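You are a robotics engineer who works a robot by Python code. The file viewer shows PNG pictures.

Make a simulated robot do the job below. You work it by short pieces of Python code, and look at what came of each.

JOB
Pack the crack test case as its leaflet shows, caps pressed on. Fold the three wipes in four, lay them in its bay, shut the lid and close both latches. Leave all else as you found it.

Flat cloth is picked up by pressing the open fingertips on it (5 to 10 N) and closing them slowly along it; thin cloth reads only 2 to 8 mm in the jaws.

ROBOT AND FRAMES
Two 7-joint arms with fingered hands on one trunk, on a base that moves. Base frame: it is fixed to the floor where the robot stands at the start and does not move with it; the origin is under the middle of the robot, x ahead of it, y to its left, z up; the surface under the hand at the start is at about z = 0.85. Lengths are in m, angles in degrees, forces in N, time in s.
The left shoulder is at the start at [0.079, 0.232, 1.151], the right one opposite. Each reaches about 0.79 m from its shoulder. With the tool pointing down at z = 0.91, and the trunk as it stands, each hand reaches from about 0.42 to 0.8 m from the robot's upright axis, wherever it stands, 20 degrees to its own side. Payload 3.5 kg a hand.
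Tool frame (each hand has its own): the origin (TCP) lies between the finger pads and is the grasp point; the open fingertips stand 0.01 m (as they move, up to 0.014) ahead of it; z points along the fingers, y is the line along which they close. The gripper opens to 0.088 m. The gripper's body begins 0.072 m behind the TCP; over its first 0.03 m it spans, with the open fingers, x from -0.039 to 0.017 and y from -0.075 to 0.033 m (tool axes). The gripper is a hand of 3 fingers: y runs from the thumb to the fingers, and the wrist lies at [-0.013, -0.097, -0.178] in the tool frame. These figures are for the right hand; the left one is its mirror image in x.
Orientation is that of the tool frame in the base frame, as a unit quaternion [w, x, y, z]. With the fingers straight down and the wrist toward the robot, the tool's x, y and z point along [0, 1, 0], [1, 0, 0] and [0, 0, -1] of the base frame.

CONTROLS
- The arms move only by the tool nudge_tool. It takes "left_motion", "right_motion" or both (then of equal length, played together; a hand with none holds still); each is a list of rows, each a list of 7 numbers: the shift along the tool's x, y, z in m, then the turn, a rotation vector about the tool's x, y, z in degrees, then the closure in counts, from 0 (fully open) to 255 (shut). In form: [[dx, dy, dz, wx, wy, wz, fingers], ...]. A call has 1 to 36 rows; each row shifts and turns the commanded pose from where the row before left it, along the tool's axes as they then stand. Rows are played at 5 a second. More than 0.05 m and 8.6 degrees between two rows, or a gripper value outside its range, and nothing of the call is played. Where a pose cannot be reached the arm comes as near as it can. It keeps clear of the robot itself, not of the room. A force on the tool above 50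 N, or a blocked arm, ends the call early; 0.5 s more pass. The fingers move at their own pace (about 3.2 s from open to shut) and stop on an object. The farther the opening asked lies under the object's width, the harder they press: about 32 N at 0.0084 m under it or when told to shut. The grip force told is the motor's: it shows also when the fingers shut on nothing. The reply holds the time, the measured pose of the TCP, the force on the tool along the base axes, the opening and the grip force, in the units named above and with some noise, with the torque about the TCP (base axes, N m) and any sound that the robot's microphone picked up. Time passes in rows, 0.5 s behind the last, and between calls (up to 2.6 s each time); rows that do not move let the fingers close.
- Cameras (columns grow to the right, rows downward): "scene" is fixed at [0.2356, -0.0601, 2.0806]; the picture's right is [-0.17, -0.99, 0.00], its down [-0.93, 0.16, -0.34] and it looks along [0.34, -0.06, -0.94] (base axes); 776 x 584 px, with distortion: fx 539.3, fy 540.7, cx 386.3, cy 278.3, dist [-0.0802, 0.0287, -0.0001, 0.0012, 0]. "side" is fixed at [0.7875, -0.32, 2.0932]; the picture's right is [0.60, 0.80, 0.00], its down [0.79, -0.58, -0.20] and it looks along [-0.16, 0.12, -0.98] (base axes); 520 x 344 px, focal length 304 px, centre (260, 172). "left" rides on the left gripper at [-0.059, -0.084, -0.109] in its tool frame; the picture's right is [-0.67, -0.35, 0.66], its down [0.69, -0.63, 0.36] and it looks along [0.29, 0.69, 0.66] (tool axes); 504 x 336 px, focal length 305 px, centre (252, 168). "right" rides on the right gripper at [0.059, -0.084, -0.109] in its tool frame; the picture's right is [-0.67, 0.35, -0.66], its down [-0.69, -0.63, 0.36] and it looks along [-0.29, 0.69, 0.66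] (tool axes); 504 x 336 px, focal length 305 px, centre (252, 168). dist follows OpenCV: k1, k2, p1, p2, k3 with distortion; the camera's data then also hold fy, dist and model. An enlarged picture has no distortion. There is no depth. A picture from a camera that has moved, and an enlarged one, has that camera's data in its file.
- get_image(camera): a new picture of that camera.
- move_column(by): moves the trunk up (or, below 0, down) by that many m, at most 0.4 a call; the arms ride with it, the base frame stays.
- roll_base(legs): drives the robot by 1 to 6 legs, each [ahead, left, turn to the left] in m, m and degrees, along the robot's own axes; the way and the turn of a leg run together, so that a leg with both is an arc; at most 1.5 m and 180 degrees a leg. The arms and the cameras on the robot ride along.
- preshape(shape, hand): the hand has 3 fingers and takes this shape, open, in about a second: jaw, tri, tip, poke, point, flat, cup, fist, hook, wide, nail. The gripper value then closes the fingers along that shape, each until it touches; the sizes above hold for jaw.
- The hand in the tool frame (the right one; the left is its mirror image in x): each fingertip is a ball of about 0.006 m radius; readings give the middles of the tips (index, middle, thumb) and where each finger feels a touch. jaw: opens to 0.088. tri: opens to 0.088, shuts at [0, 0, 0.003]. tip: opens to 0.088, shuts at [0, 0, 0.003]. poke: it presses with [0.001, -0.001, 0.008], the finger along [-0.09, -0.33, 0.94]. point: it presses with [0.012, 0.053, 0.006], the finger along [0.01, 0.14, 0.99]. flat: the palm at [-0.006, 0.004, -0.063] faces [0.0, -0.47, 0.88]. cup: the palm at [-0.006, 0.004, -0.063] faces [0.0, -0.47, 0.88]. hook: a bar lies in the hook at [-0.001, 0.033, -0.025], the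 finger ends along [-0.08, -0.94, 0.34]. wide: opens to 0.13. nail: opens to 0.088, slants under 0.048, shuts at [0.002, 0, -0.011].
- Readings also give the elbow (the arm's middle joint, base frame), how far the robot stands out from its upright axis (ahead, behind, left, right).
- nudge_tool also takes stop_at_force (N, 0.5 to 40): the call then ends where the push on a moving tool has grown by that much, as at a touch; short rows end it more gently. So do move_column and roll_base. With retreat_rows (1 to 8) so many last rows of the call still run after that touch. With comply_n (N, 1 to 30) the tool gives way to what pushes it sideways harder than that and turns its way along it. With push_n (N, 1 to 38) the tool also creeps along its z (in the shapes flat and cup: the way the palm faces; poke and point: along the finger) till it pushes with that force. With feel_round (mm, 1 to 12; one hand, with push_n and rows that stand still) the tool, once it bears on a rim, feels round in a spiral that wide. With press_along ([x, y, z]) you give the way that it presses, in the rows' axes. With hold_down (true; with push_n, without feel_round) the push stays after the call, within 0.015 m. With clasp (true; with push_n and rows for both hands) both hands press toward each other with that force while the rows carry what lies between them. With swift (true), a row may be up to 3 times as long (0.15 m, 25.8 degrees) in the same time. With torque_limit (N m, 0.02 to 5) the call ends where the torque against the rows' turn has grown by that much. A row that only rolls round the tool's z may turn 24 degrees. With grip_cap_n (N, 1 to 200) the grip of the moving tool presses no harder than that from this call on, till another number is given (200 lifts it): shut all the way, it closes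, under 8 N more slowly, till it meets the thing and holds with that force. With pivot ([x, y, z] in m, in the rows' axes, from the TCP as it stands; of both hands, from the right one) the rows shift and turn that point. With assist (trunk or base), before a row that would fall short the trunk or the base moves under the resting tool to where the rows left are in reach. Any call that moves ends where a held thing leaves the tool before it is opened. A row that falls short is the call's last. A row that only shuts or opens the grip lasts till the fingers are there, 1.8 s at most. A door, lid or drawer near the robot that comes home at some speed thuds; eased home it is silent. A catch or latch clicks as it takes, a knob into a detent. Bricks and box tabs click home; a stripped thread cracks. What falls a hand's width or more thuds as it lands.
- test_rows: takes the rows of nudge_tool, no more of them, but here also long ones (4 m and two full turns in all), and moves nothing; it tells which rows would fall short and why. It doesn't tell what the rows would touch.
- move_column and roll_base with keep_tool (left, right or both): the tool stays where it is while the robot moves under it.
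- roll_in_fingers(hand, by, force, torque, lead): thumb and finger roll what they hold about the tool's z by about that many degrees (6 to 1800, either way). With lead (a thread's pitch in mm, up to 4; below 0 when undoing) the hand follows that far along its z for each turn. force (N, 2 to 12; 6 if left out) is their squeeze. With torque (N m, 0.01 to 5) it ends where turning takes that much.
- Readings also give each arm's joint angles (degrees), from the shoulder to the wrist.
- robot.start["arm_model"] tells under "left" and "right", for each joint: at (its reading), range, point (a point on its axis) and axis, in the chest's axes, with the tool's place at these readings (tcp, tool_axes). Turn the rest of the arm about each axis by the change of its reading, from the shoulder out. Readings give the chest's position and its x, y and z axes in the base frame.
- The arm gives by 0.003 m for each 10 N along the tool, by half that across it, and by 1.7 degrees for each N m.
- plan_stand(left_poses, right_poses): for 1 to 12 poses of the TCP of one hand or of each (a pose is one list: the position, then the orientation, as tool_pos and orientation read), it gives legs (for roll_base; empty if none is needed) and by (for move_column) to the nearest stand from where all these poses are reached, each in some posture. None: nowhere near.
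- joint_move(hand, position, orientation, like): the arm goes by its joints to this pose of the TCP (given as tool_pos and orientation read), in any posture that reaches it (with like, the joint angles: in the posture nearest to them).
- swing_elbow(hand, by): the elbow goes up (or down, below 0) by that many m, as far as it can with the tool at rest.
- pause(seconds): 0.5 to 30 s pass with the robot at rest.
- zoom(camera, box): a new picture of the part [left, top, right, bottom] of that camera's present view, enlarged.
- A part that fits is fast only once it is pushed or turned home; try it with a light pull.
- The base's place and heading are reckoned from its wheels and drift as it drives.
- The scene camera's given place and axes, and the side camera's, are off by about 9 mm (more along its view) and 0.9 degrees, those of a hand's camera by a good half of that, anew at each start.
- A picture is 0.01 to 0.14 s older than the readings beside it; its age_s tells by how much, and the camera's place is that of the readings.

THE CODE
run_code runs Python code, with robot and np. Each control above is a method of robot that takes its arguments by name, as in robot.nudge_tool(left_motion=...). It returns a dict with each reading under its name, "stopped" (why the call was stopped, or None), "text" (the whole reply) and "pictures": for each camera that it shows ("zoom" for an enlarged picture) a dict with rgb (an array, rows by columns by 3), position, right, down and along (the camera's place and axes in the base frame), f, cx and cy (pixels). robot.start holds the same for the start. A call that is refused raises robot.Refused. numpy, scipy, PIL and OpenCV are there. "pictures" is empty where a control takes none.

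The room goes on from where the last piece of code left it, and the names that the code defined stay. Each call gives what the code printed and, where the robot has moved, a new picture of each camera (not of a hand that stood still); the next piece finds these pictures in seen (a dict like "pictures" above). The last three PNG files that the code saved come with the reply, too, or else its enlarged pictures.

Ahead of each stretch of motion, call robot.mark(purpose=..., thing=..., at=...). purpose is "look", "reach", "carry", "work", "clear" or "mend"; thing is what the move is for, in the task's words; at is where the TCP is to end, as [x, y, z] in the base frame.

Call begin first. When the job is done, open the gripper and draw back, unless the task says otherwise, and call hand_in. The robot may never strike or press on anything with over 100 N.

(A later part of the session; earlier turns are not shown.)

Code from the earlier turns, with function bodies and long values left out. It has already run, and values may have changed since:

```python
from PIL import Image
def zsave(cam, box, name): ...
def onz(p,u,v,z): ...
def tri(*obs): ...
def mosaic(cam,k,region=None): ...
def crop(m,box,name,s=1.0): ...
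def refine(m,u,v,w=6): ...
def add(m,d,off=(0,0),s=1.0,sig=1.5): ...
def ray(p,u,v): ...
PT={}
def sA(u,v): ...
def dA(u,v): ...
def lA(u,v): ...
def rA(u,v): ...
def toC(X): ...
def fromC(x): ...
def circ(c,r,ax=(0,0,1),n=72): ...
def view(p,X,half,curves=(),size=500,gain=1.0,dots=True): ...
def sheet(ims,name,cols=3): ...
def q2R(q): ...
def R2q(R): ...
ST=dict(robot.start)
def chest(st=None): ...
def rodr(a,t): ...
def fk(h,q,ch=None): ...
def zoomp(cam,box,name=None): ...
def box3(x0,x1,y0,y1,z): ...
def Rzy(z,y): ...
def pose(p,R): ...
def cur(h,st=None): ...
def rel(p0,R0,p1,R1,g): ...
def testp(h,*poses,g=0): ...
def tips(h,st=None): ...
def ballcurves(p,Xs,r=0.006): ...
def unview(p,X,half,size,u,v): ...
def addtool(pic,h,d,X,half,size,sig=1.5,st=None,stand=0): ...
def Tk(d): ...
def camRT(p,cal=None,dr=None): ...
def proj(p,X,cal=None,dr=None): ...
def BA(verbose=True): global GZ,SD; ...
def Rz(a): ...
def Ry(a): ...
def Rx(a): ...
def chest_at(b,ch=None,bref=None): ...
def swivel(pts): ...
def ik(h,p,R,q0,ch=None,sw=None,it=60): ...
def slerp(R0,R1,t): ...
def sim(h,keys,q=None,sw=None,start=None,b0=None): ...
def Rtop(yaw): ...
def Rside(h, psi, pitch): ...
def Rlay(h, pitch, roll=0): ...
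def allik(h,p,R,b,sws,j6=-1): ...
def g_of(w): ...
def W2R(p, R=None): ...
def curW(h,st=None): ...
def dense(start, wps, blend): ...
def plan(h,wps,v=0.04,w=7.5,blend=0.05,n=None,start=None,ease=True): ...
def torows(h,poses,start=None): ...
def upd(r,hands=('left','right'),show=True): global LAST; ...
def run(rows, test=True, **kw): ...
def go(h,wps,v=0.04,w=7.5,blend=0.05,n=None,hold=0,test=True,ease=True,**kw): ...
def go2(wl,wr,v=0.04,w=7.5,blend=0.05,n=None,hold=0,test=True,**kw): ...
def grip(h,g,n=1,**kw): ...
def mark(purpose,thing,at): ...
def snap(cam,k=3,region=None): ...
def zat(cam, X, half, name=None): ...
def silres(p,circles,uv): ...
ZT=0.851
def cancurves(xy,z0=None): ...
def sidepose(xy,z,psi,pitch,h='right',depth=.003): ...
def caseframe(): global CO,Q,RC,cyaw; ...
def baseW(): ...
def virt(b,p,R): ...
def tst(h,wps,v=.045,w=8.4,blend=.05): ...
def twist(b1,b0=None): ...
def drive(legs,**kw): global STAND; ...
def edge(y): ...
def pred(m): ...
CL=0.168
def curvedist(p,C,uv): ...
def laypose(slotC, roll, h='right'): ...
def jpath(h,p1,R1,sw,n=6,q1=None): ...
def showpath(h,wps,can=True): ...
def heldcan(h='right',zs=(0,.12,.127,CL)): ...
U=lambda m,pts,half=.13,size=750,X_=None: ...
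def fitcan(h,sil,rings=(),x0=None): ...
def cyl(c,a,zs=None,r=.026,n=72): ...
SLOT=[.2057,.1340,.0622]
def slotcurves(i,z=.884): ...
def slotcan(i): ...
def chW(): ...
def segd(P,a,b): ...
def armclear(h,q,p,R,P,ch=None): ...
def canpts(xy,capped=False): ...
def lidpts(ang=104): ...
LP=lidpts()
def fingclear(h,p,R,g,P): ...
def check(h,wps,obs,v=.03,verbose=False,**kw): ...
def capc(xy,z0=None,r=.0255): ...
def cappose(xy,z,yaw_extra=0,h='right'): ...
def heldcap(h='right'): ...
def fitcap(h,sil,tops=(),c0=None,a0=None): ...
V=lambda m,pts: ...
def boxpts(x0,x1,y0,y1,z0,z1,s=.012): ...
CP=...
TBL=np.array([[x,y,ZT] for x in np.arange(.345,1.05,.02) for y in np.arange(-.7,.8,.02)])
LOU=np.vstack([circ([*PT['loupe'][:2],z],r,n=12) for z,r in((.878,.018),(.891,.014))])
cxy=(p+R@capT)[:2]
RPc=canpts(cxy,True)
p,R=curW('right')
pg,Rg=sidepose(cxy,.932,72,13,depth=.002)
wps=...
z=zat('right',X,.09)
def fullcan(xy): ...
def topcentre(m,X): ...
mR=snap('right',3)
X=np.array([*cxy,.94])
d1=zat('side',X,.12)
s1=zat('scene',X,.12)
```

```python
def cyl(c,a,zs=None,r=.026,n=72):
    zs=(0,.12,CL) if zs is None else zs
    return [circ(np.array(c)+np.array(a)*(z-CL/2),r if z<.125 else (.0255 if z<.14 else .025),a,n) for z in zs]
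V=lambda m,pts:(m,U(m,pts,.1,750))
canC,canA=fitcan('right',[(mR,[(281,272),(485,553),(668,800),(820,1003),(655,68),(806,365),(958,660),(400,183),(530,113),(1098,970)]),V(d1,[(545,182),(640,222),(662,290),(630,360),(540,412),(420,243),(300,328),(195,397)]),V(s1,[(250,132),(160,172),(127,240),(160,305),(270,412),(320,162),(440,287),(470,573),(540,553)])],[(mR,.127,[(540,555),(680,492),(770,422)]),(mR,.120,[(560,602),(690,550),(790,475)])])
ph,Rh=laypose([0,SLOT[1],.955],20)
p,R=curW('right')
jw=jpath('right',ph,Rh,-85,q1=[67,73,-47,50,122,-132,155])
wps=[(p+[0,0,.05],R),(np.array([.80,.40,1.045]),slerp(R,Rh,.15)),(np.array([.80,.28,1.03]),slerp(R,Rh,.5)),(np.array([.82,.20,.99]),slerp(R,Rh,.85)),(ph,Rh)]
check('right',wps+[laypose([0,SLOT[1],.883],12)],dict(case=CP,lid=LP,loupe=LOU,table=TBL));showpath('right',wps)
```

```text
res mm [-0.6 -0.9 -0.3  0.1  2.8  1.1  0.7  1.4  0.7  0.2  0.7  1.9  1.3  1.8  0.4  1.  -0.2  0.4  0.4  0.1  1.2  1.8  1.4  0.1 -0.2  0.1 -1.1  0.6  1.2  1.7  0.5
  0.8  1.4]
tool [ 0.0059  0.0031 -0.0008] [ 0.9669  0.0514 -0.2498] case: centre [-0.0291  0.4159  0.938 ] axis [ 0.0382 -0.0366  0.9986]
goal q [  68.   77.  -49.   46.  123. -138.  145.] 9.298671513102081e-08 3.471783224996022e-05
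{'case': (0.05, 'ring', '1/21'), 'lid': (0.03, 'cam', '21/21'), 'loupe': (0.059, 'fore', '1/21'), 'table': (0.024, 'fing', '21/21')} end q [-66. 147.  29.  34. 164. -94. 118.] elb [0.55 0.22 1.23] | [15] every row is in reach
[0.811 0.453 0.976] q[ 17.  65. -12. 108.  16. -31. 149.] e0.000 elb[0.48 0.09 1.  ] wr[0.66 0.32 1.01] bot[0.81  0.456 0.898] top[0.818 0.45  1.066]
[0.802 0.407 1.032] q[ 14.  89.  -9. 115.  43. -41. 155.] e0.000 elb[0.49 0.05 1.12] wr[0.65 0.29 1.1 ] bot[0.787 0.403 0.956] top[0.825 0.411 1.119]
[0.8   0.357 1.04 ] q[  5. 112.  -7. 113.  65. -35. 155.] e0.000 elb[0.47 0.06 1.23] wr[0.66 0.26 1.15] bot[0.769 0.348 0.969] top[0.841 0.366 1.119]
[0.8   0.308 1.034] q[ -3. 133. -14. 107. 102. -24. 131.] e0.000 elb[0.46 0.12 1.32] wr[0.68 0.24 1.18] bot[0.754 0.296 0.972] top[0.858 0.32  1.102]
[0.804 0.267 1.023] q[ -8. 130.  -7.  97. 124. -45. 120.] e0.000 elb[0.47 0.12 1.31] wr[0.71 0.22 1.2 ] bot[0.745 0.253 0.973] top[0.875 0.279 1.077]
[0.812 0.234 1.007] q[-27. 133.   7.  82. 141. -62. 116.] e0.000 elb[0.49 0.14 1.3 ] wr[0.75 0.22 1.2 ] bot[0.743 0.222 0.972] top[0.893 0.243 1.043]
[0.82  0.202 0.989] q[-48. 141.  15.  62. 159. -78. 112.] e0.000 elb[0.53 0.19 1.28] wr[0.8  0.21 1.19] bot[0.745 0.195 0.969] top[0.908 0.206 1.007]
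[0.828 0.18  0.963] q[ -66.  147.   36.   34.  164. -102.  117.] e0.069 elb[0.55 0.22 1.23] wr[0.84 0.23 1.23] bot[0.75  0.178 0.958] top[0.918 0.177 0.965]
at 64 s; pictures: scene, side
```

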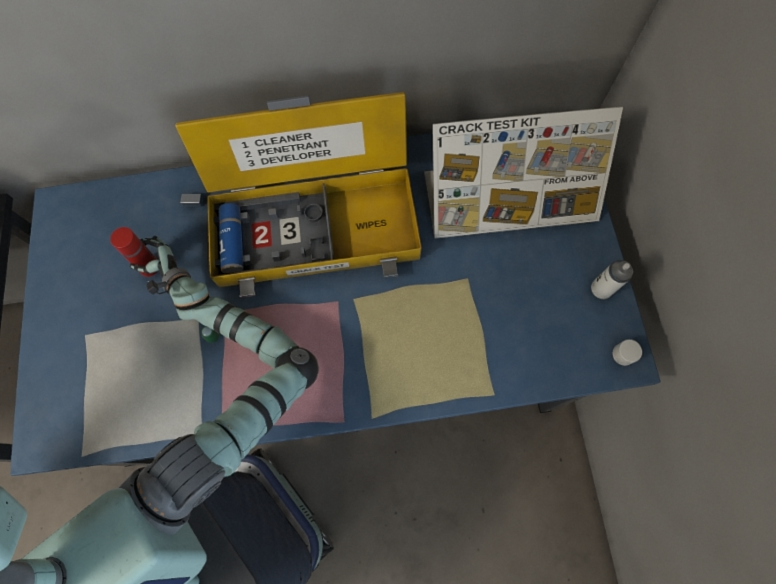

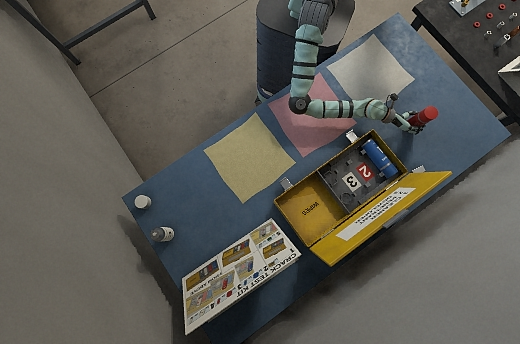

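```python
wps=[(p+[0,0,.04],R),(np.array([.805,.42,1.005]),jw[0][1]),(np.array([.81,.33,1.005]),jw[2][1]),(np.array([.82,.22,.98]),jw[4][1]),(ph,Rh)]
check('right',wps+[laypose([0,SLOT[1],.883],12)],dict(case=CP,lid=LP,loupe=LOU,table=TBL));showpath('right',wps)
```

```text
{'case': (0.05, 'ring', '1/21'), 'lid': (0.03, 'cam', '21/21'), 'loupe': (0.06, 'fore', '1/21'), 'table': (0.024, 'fing', '21/21')} end q [  58.   68.  -38.   45.  105. -135.  146.] elb [0.58 0.18 1.09] | [15] every row is in reach
[0.811 0.452 0.975] q[ 17.  65. -13. 109.  17. -34. 150.] e0.000 elb[0.49 0.09 1.  ] wr[0.66 0.32 1.01] bot[0.809 0.453 0.897] top[0.819 0.45  1.065]
[0.807 0.427 0.997] q[ 20.  75. -12. 116.  37. -58. 157.] e0.000 elb[0.5  0.08 1.05] wr[0.65 0.33 1.07] bot[0.792 0.422 0.921] top[0.83  0.431 1.084]
[0.806 0.397 1.005] q[ 26.  81. -14. 117.  58. -77. 163.] e0.000 elb[0.51 0.08 1.09] wr[0.65 0.33 1.11] bot[0.777 0.387 0.933] top[0.845 0.405 1.086]
[0.808 0.364 1.005] q[ 34.  85. -18. 113.  76. -93. 166.] e0.000 elb[0.52 0.09 1.11] wr[0.67 0.33 1.15] bot[0.765 0.352 0.941] top[0.862 0.374 1.076]
[0.81  0.329 1.003] q[  43.   86.  -24.  106.   92. -109.  169.] e0.000 elb[0.53 0.1  1.13] wr[0.7  0.33 1.17] bot[0.755 0.317 0.95 ] top[0.878 0.338 1.062]
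[0.814 0.282 0.994] q[  49.   86.  -28.   94.  107. -121.  167.] e0.000 elb[0.54 0.11 1.14] wr[0.74 0.3  1.18] bot[0.747 0.274 0.955] top[0.894 0.287 1.036]
[0.819 0.232 0.983] q[  55.   83.  -35.   77.  118. -134.  165.] e0.000 elb[0.55 0.12 1.14] wr[0.79 0.27 1.18] bot[0.744 0.229 0.961] top[0.906 0.231 1.005]
[0.828 0.186 0.962] q[  61.   77.  -37.   53.  122. -143.  154.] e0.000 elb[0.57 0.15 1.13] wr[0.85 0.22 1.16] bot[0.75  0.185 0.957] top[0.918 0.182 0.965]
at 64 s; pictures: scene, side
```

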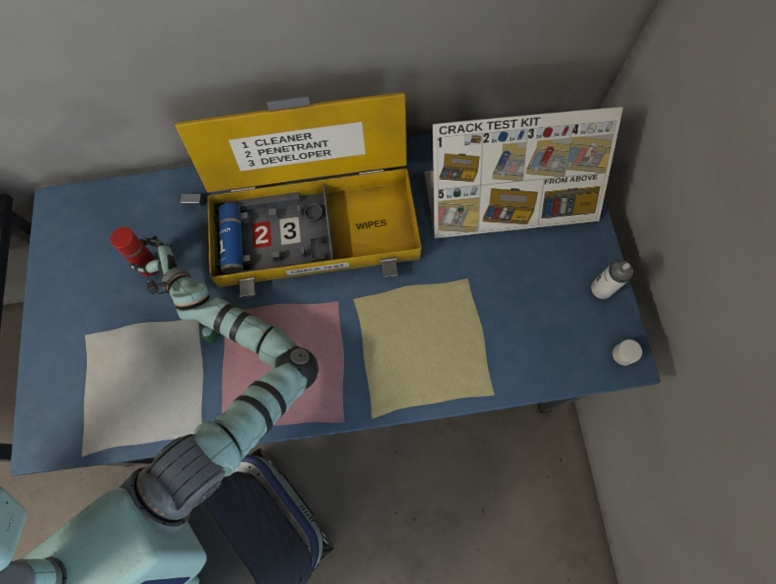

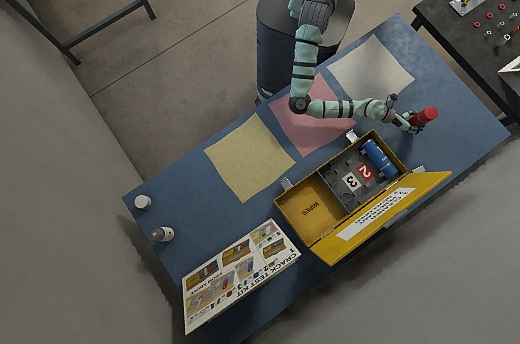

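```python
wps=[(p+[0,0,.04],R),(np.array([.805,.42,1.012]),jw[0][1]),(np.array([.81,.33,1.014]),jw[2][1]),(np.array([.82,.22,.988]),jw[4][1]),(ph,Rh)]
print(tst('right',wps))
mark('carry','red can',laypose([0,SLOT[1],.8845],12)[0])
go('right',wps[:2])
print(ST['right_fingertips'])
mR=snap('right',2)
pp,RR=curW('right')
sheet([view(mR,pp+RR@(canC+canA*.02),.085,heldcan(),750,gain=1.4)],'a1.png',1)
```

```text
[14] every row is in reach
t 65.9 stopped: None
  right pos [0.8049 0.4196 1.012 ] F [1.5, 0.7, -4.5] M [0.33, -0.31, -0.02] open 0.0447 grip 32.2 q [20.0, 71.3, -4.9, 118.4, 46.9, -69.7, 153.4] elb [0.495, 0.083, 1.036]
  >> right_touch: [[0.0048, 0.0277, 0.0025], [-0.0093, 0.028, 0.0038], [-0.0006, -0.0229, 0.0016]] | right joints allow a turn about the tool's z of: [30.0, -350.0]
[[0.0044, 0.0298, 0.0053], [-0.0091, 0.031, 0.004], [-0.0008, -0.0253, 0.0018]]
at 66 s; pictures: scene, right, side, a1.png
```

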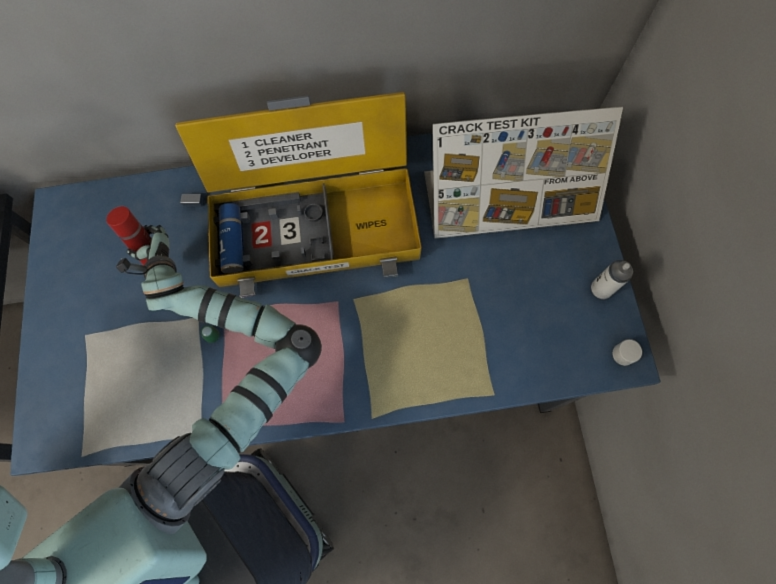

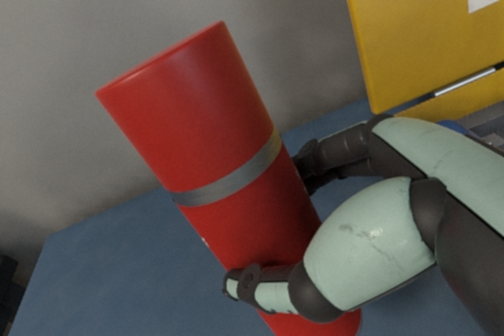

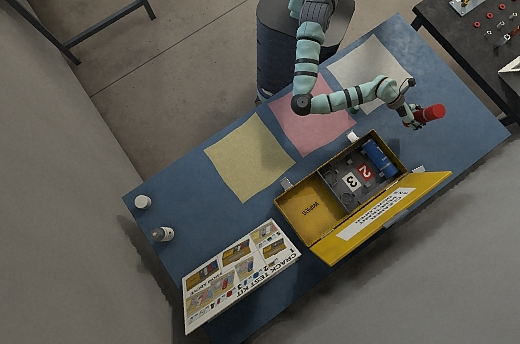

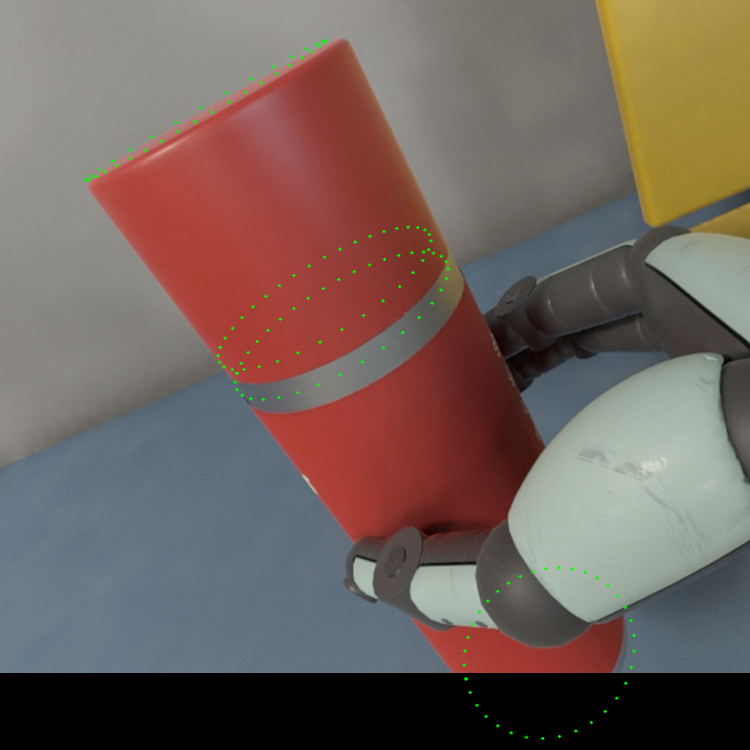

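```python
go('right',wps[2:],hold=1)
print(ST['right_fingertips'])
mR=snap('right',3);X=fromC([0,SLOT[1],.93]);s1=zat('scene',X,.16);d1=zat('side',X,.16)
Image.fromarray(mR['rgb']).save('a1.png');pred(mR)
sheet([view(q,X,.13,heldcan(),750,gain=1.6) for q in (s1,d1)],'a2.png',2)
```

```text
t 69.1 stopped: None
  right pos [0.8299 0.1753 0.9561] F [1.3, -0.4, -2.2] M [0.07, 0.2, -0.06] open 0.0445 grip 32.1 q [65.2, 77.5, -44.8, 48.2, 124.1, -140.2, 148.4] elb [0.568, 0.155, 1.136]
  >> right_touch: [[0.0051, 0.028, 0.0023], [-0.0094, 0.0275, 0.0042], [0.0003, -0.0222, 0.002]] | right joints allow a turn about the tool's z of: [10.0, -140.0]
[[0.0044, 0.0298, 0.0053], [-0.0091, 0.031, 0.004], [0.0001, -0.026, 0.0022]]
{'clBL': [884, 735], 'clBR': [1102, 452], 'clTL': [955, 758], 'clTR': [1172, 452], 'lfBL': [1243, 109], 'lfx3': [1335, 21], 'pFR': [1080, 654], 't1BL': [242, 984], 't1BR': [427, 804], 't1TR': [212, 576], 't2BL': [507, 727], 't2BR': [643, 597], 't2TL': [317, 501], 't2TR': [490, 377], 't3BL': [703, 540], 't3BR': [807, 439], 't3TL': [564, 322], 't3TR': [693, 230], 'yFL': [1118, 595], 'yFR': [1329, 257], 'yNL': [1276, 958], 'yNR': [1418, 611]}
at 69 s; pictures: scene, right, side, a1.png, a2.png
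```

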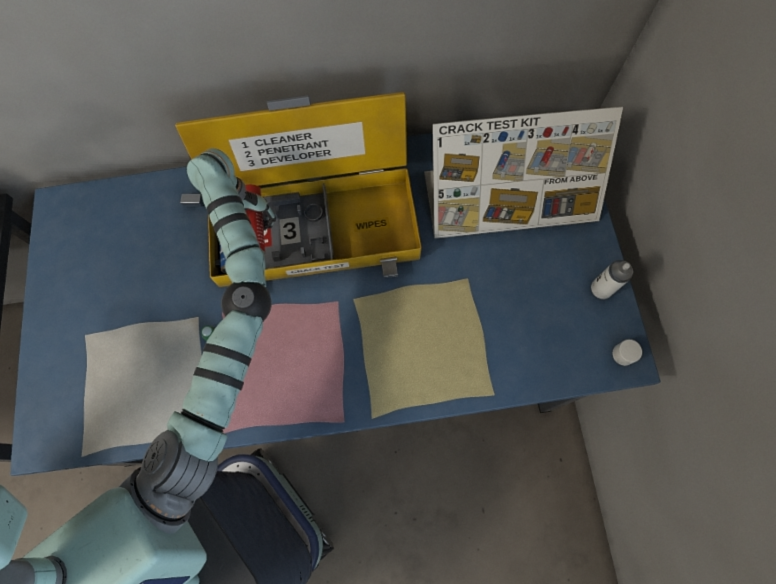

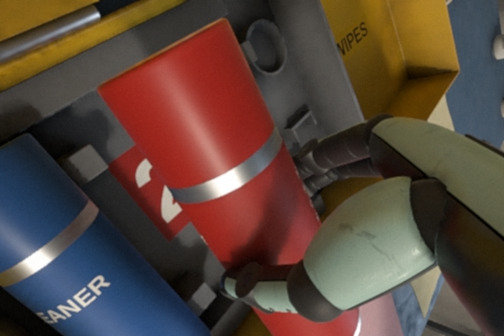

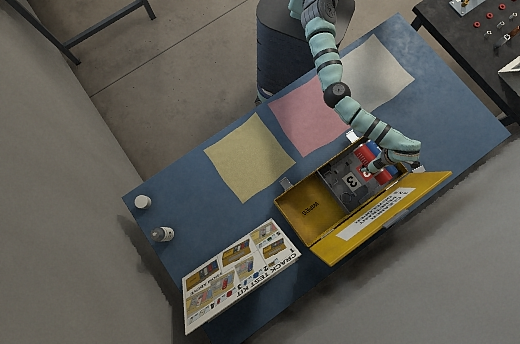

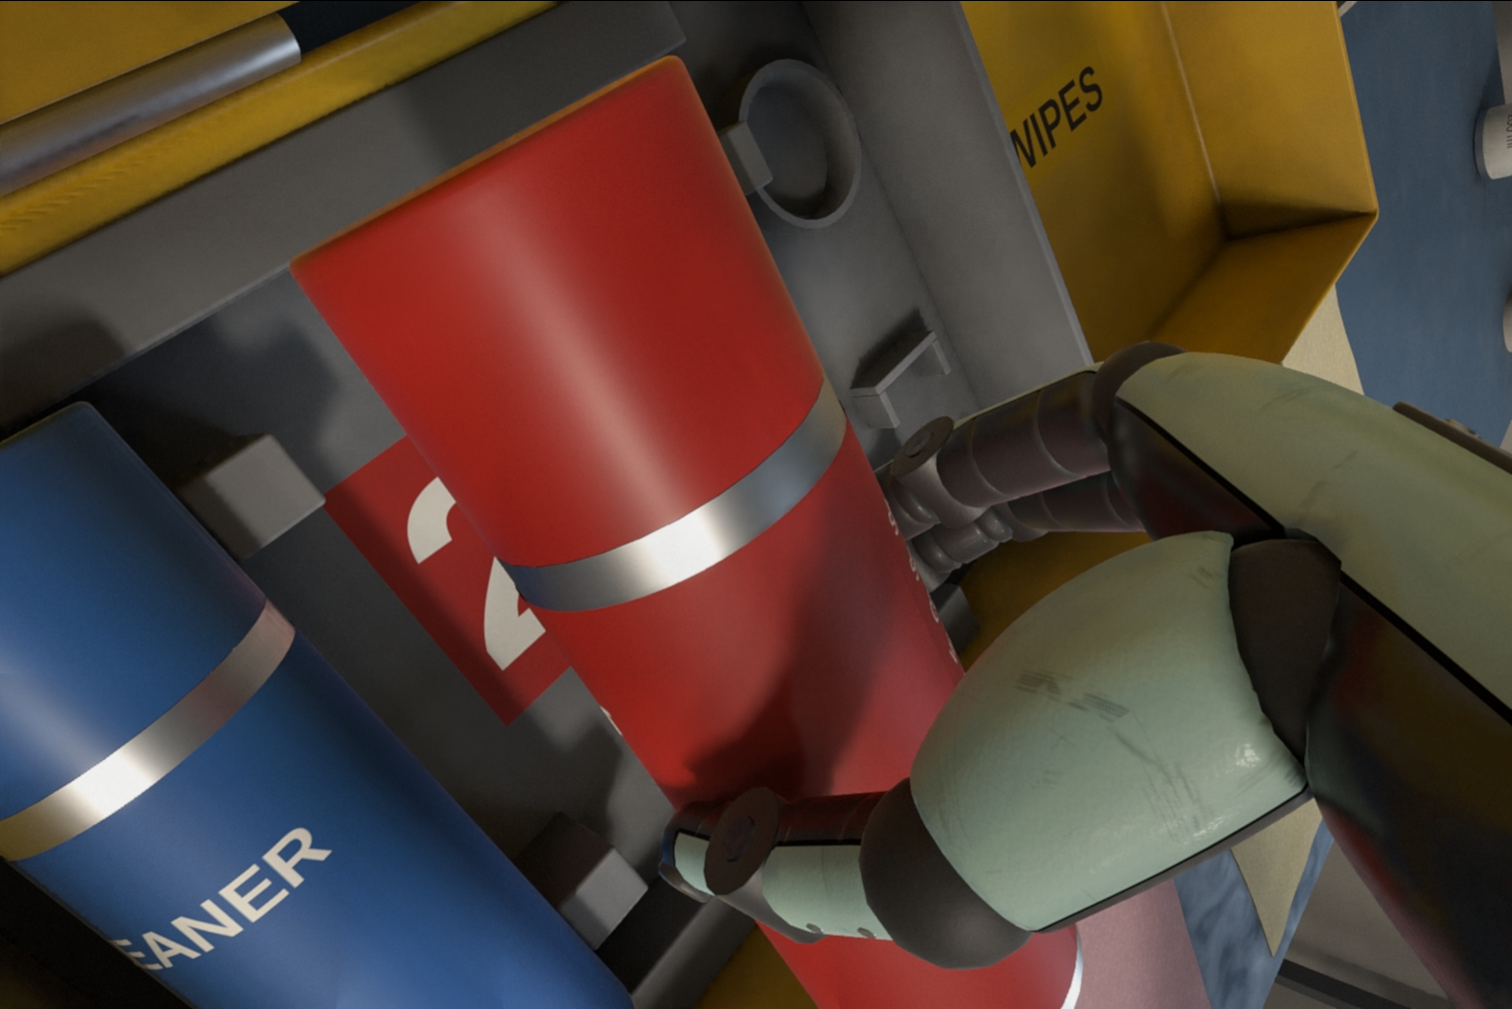

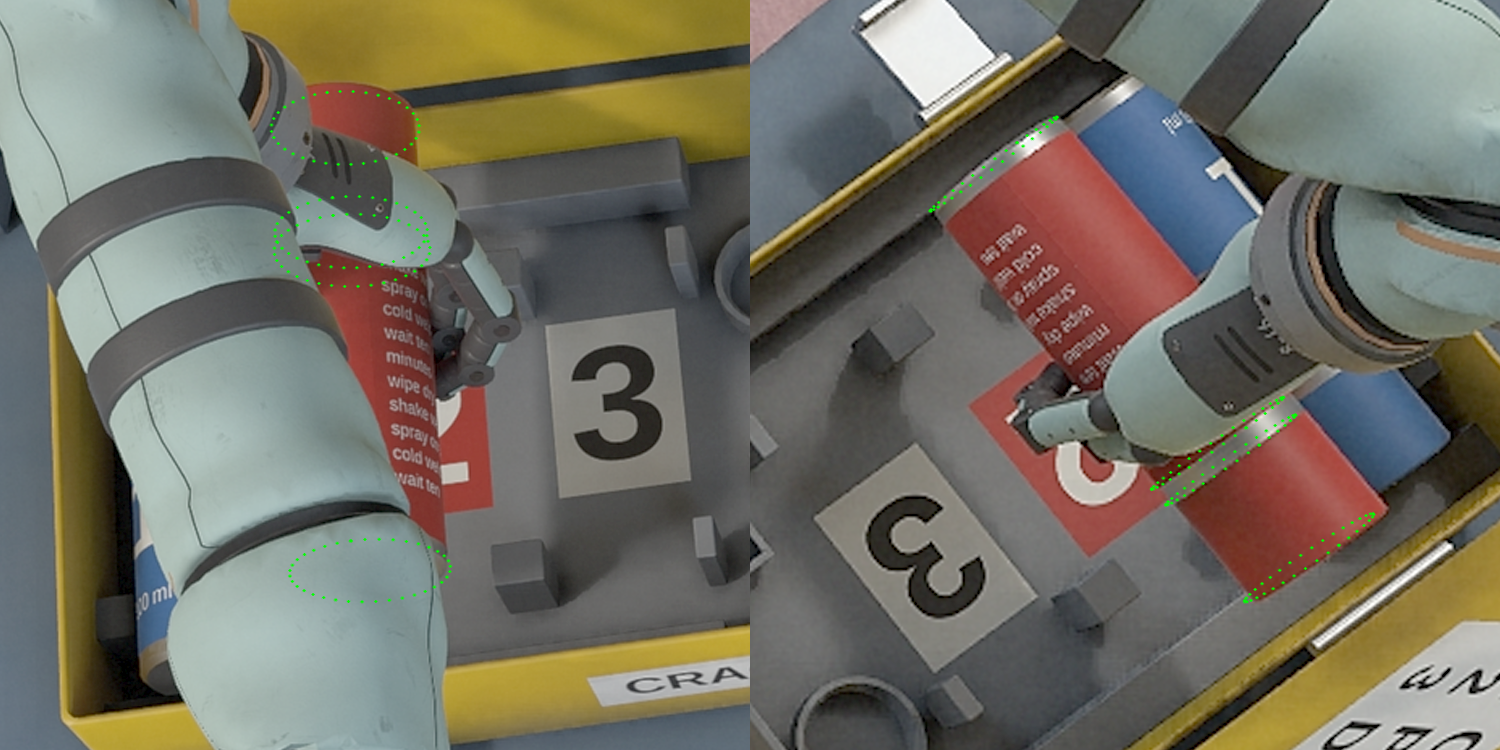

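```python
V=lambda m,pts:(m,U(m,pts,.13,750))
canC,canA=fitcan('right',[(mR,[(292,268),(503,560),(672,800),(818,1003),(684,65),(824,375),(962,668),(400,198),(540,120),(1081,960)]),
 V(d1,[(183,208),(310,120),(230,272),(310,375),(370,180),(445,275),(450,535),(503,598),(636,508),(590,445),(580,560)]),V(s1,[(340,83),(390,92),(417,120),(418,160),(440,450),(446,545)])],
 [(mR,.127,[(560,565),(690,513),(780,445)]),(mR,.120,[(580,611),(710,566),(800,496)])])
a=laypose([0,SLOT[1],.93],16);b=laypose([0,SLOT[1],.914],14)
go('right',[a,b],v=.015,w=4)
c=laypose([0,SLOT[1],.898],13);d=laypose([0,SLOT[1],.881],13)
go('right',[c,d],v=.005,w=2,ease=False,stop_at_force=7)
p,R=curW('right');print('can centre',toC(p+R@canC))
d1=zat('side',X,.16);s1=zat('scene',X,.16)
sheet([view(d1,X,.13,slotcan(1),750,gain=1.6),view(s1,X,.13,slotcan(1),750,gain=1.6)],'a2.png',2)
```

```text
res mm [ 0.7 -0.7 -0.2 -0.2  0.6 -0.7 -0.1  0.5  0.8 -0.6  1.6 -0.2  0.6  2.   2.3  0.9  0.4  0.7  0.4  1.8  2.  -0.6 -0.5  1.6  0.6  0.3  0.   0.6  0.3  0.1  0.4
  0.3 -0.3]
tool [ 0.0068  0.0013 -0.0032] [ 0.9516  0.0341 -0.3054] case: centre [0.001  0.1349 0.9571] axis [ 0.9981 -0.0103  0.0608]
t 71.0 stopped: None
  right pos [0.8286 0.1739 0.9132] F [-1.0, -0.5, -0.2] M [0.15, -0.16, 0.15] open 0.0445 grip 32.5 q [64.9, 71.5, -48.0, 43.2, 116.8, -139.2, 146.8] elb [0.578, 0.178, 1.115]
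  >> right_touch: [[0.0056, 0.0274, 0.0009], [-0.0092, 0.028, 0.0035], [-0.0003, -0.0234, 0.0019]] | right joints allow a turn about the tool's z of: [10.0, -140.0]
t 73.3 stopped: stopped in row 7 (right hand): the force on the tool changed by as much as was asked; the commanded pose now lies on the row's line, as far along as the tool got
  right pos [0.8283 0.1748 0.8839] F [1.0, -0.4, 3.1] M [0.27, -0.14, -0.16] open 0.0442 grip 32.2 q [63.0, 68.8, -48.0, 40.6, 112.2, -134.0, 143.5] elb [0.58, 0.185, 1.1]
  >> right_touch: [[0.0051, 0.0276, 0.0017], [-0.0073, 0.0281, 0.0035], [0.0004, -0.0225, 0.003]] | right joints allow a turn about the tool's z of: [10.0, -140.0] | stopped in row 7 (right hand): the force on the tool changed by as much as was asked; the commanded pose now lies on the row's line, as far along as the tool got
can centre [-0.0005  0.1345  0.8846]
at 73 s; pictures: scene, right, side, a2.png
```

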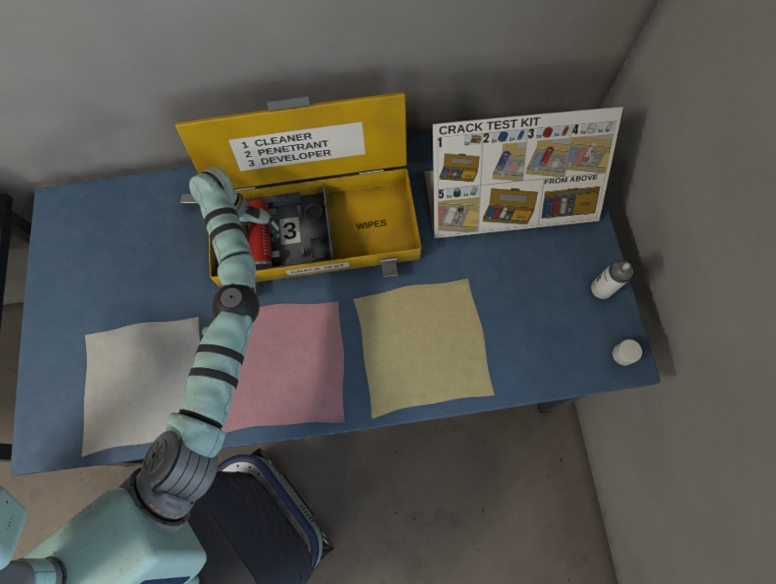

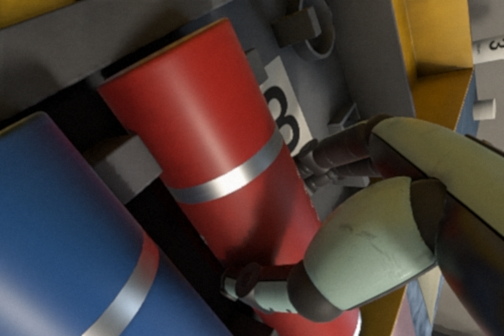

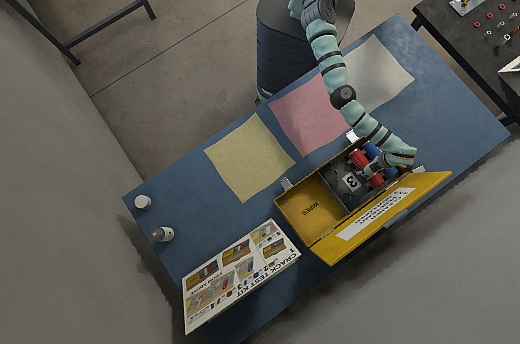

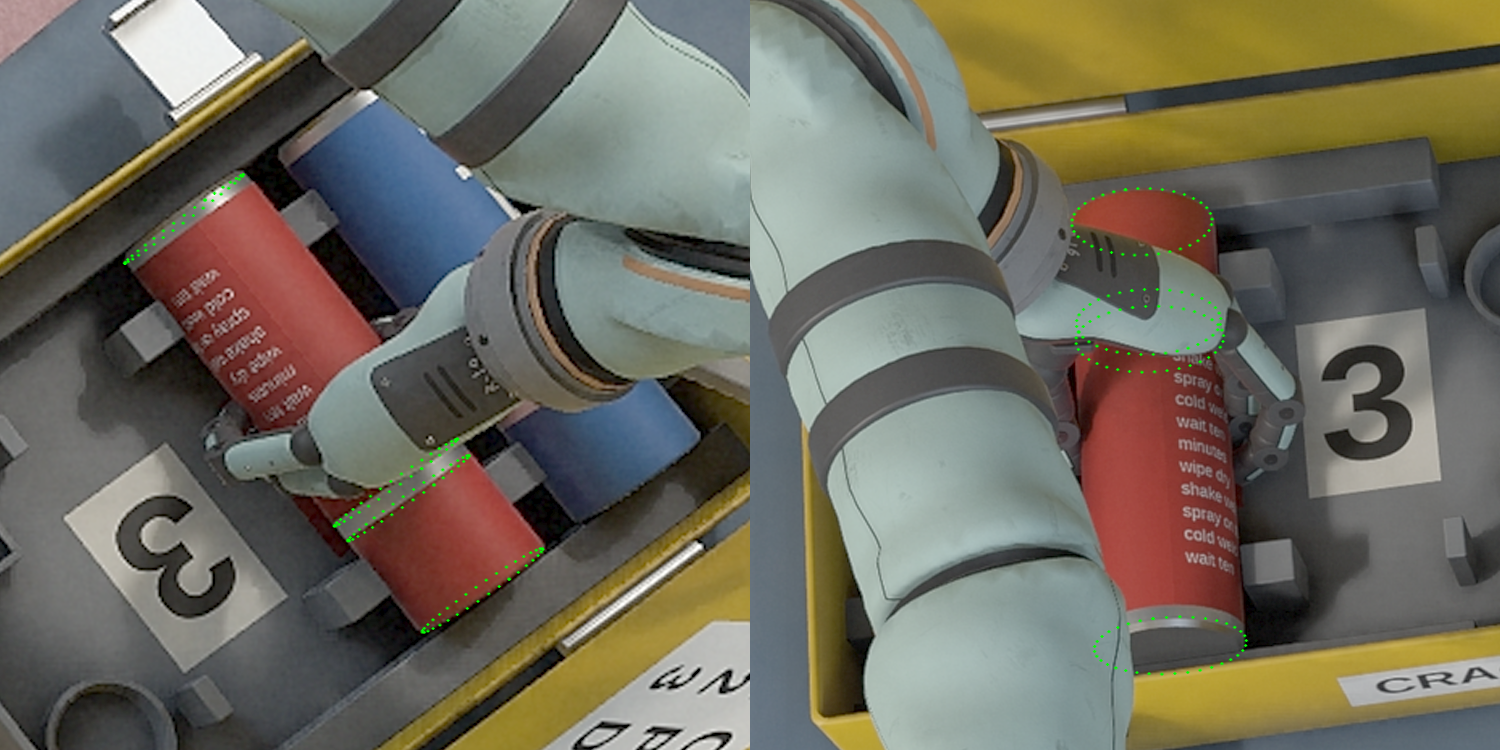

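```python
p,R=curW('right')
mark('clear','red can',p+[0,0,.09])
grip('right',g_of(.060),n=3)
print(ST['right_fingertips'])
cW=PT['nozW'].copy();kW=PT['capW'].copy()
for SD_,yw in(([.05,.06,0],-60),([.05,.06,0],-75),([.05,.06,0],-45)):
    print(SD_,yw)
    sim('right',[('up',p+[0,0,.08],R,None),('hover',[*kW[:2],1.03],Rtop(yw),SD_),('cap',[*kW[:2],.875],Rtop(yw),None),('lift',[*kW[:2],1.06],Rtop(yw),None),('on',[*cW[:2],1.04],Rtop(yw),None),('on',[*cW[:2],1.0],Rtop(yw),None),('side',[*cW[:2],.93],Rside('right',yw+90,10),None),('lift',[.53,-.58,1.05],Rside('right',yw+90,15),None)])
```

```text
t 75.4 stopped: None
  right pos [0.8282 0.1747 0.8838] F [-0.1, -0.2, 1.2] M [0.21, -0.15, -0.17] open 0.064 grip 0.1 q [63.0, 68.9, -48.0, 40.7, 112.4, -134.1, 143.7] elb [0.579, 0.185, 1.1]
  >> right joints allow a turn about the tool's z of: [10.0, -140.0]
[[0.0053, 0.0425, 0.0039], [-0.009, 0.0357, 0.0042], [-0.0001, -0.0368, 0.0031]]
[0.05, 0.06, 0] -60
up           [  73.   70.  -49.   37.  119. -148.  148.] err 0.000 marg 16 sw -80 elb [0.58 0.2  1.14] wr [0.869 0.229 1.155]
hover        [ 30. 131. -55.  93. 110. -46.  69.] err 0.000 marg 16 sw -136 elb [ 0.11 -0.42  1.31] wr [ 0.343 -0.554  1.208]
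cap          [ 22. 114. -58.  93.  76. -35.  94.] err 0.000 marg 17 sw -139 elb [ 0.14 -0.46  1.23] wr [ 0.343 -0.554  1.053]
lift         [ 31. 133. -53.  91. 116. -50.  66.] err 0.000 marg 14 sw -134 elb [ 0.1  -0.42  1.31] wr [ 0.343 -0.554  1.238]
on           [ 55.  85. -25.  59.  83. -95.  74.] err 0.000 marg 17 sw -74 elb [ 0.24 -0.45  1.14] wr [ 0.505 -0.547  1.218]
on           [ 49.  84. -25.  61.  82. -89.  75.] err 0.000 marg 57 sw -78 elb [ 0.24 -0.46  1.13] wr [ 0.505 -0.547  1.178]
side         [ 13.  54.  30.  55. 126. -40.  19.] err 0.000 marg 38 sw -46 elb [ 0.16 -0.43  0.96] wr [ 0.362 -0.629  0.948]
lift         [-21.  77.  31.  86. 116. -18.  53.] err 0.000 marg 39 sw -82 elb [ 0.06 -0.48  1.08] wr [ 0.33  -0.584  1.084]
[0.05, 0.06, 0] -75
up           [  73.   70.  -49.   37.  119. -148.  148.] err 0.000 marg 16 sw -80 elb [0.58 0.2  1.14] wr [0.869 0.229 1.155]
hover        [ 29. 128. -49.  93. 106. -62.  93.] err 0.000 marg 18 sw -132 elb [ 0.11 -0.43  1.3 ] wr [ 0.365 -0.541  1.208]
cap          [ 23. 111. -54.  92.  80. -52. 111.] err 0.000 marg 20 sw -134 elb [ 0.14 -0.47  1.22] wr [ 0.365 -0.541  1.053]
lift         [ 30. 130. -47.  91. 110. -65.  89.] err 0.000 marg 17 sw -130 elb [ 0.11 -0.43  1.3 ] wr [ 0.365 -0.541  1.238]
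on           [  60.   80.  -27.   55.   79. -106.   91.] err 0.000 marg 20 sw -71 elb [ 0.27 -0.44  1.14] wr [ 0.527 -0.534  1.218]
on           [  55.   80.  -27.   57.   77. -101.   92.] err 0.000 marg 54 sw -75 elb [ 0.26 -0.45  1.13] wr [ 0.527 -0.534  1.178]
side         [  1.  63.  12.  72.  36.  -2. 113.] err 0.000 marg 55 sw -72 elb [ 0.11 -0.45  0.99] wr [ 0.368 -0.577  0.948]
lift         [-16.  69.  34.  98.  46. -31. 125.] err 0.000 marg 46 sw -72 elb [ 0.06 -0.47  1.04] wr [ 0.336 -0.532  1.084]
[0.05, 0.06, 0] -45
up           [  73.   70.  -49.   37.  119. -148.  148.] err 0.000 marg 16 sw -80 elb [0.58 0.2  1.14] wr [0.869 0.229 1.155]
hover        [ 36. 131. -61.  91. 122. -37.  40.] err 0.000 marg 16 sw -136 elb [ 0.1  -0.43  1.3 ] wr [ 0.325 -0.572  1.208]
cap          [ 22. 116. -62.  91.  82. -20.  68.] err 0.000 marg 17 sw -143 elb [ 0.13 -0.46  1.24] wr [ 0.325 -0.572  1.053]
lift         [ 36. 133. -59.  89. 127. -42.  37.] err 0.000 marg 14 sw -134 elb [ 0.09 -0.42  1.31] wr [ 0.325 -0.572  1.238]
on           [ 53.  89. -28.  58.  92. -84.  54.] err 0.000 marg 16 sw -80 elb [ 0.23 -0.46  1.16] wr [ 0.487 -0.565  1.218]
on           [ 47.  88. -28.  60.  90. -77.  54.] err 0.000 marg 57 sw -84 elb [ 0.22 -0.46  1.14] wr [ 0.487 -0.565  1.178]
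side         [ 43.  65.  16.   2. 151. -82.   2.] err 0.009 marg 0 sw 141 elb [ 0.26 -0.43  1.06] wr [ 0.371 -0.677  0.95 ]
lift         [  74.   43.  108.   72.   57. -138.   44.] err 1.810 marg 0 sw 75 elb [ 0.36 -0.35  1.07] wr [ 0.338 -0.635  1.084]
at 75 s; pictures: scene, right, side
```

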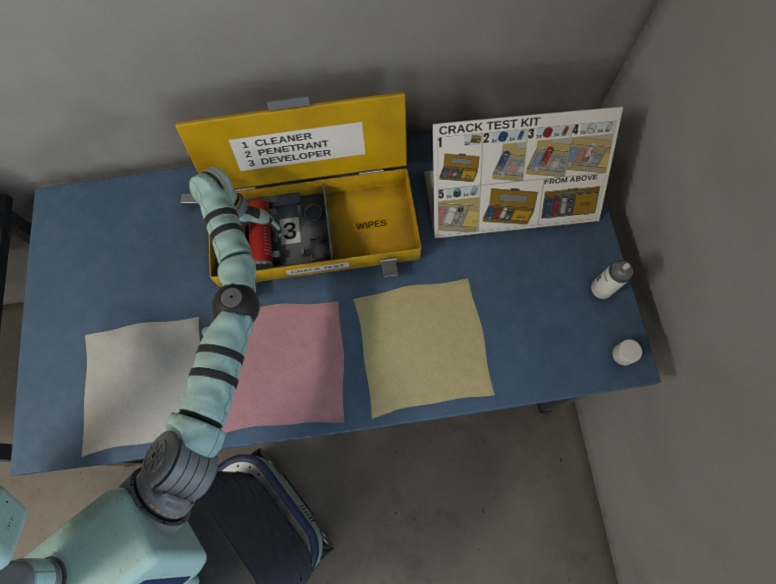

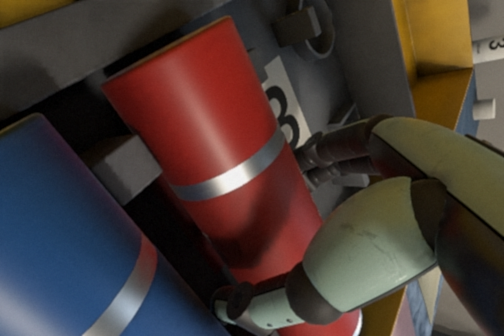

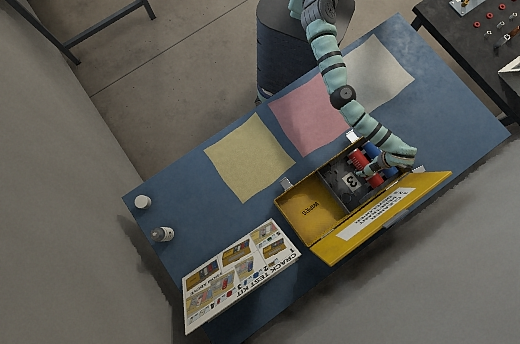

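```python
SDs=[.05,.03,0];Rw=Rtop(-57)
pv,Rv=virt(SDs,[*kW[:2],1.0],Rw);print(pv)
p,R=curW('right')
wps=[(p+[0,0,.045],R),(p+[-.02,-.03,.10],slerp(R,Rv,.25),g_of(.072)),(pv,Rv)]
check('right',wps,dict(case=CP,lid=LP),blend=.03)
mark('reach','white cap',[*kW[:2],.875])
go('right',wps,blend=.03)
drive([twist(SDs)])
mL=snap('left',3);mR=snap('right',3)
Image.fromarray(mL['rgb']).save('a1.png');Image.fromarray(mR['rgb']).save('a2.png');pred(mL);pred(mR)
```

```text
[0.7545 0.072  1.    ]
{'case': (0.071, 'fing', '12/13'), 'lid': (0.03, 'cam', '1/13')} end q [ 30. 132. -56. 102. 100. -40.  78.] elb [0.41 0.08 1.31] | [9] every row is in reach
t 79.1 stopped: None
  right pos [0.7547 0.0729 0.9986] F [0.4, -1.2, 0.4] M [0.3, 0.06, 0.04] open 0.0728 grip 0.0 q [33.3, 131.9, -58.7, 103.0, 99.0, -41.9, 77.7] elb [0.402, 0.07, 1.309]
  >> right joints allow a turn about the tool's z of: [70.0, -70.0]
t 82.2 stopped: None
  left pos [0.5386 0.0601 1.144 ] F [0.5, 2.5, 1.5] M [-0.06, 0.12, -0.4] open 0.0876 grip 0.1 q [112.5, 46.7, -63.5, 105.4, 117.1, -119.7, 122.2] elb [0.399, 0.352, 1.26]
  right pos [ 0.403  -0.6248  0.9974] F [0.2, -1.1, 0.7] M [0.29, 0.03, 0.03] open 0.0728 grip 0.1 q [33.2, 131.9, -58.8, 103.1, 98.5, -41.6, 78.0] elb [0.098, -0.447, 1.309]
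base [ 0.0533  0.0381 -0.1555] chest [0.0689, 0.0328, 1.1334] [0.55, 0.25, 0.37, 0.72]
{'capR': [475, 667], 'clBL': [919, 604], 'clBR': [1150, 402], 'clTL': [889, 588], 'clTR': [1127, 375], 'lfBL': [1485, 13], 'llBL': [577, 366], 'llTL': [441, 270], 'nozR': [315, 805], 'pFL': [764, 897], 'pFR': [1208, 580], 't1BL': [694, 665], 't1BR': [743, 618], 't1TL': [665, 589], 't1TR': [710, 544], 't2BL': [769, 594], 't2BR': [822, 543], 't2TL': [734, 521], 't2TR': [782, 473], 't3BL': [850, 517], 't3BR': [908, 463], 't3TL': [807, 447], 't3TR': [859, 396], 'tableFL': [296, 778], 'wFR': [696, 959], 'yFL': [1277, 524], 'blkFL': [535, 573], 'blkFR': [576, 539], 'blkNL': [537, 598], 'blkNR': [579, 563]}
{'capW': [510, 794], 'tableNR': [706, 968]}
at 82 s; pictures: scene, right, left, side, a1.png, a2.png
```

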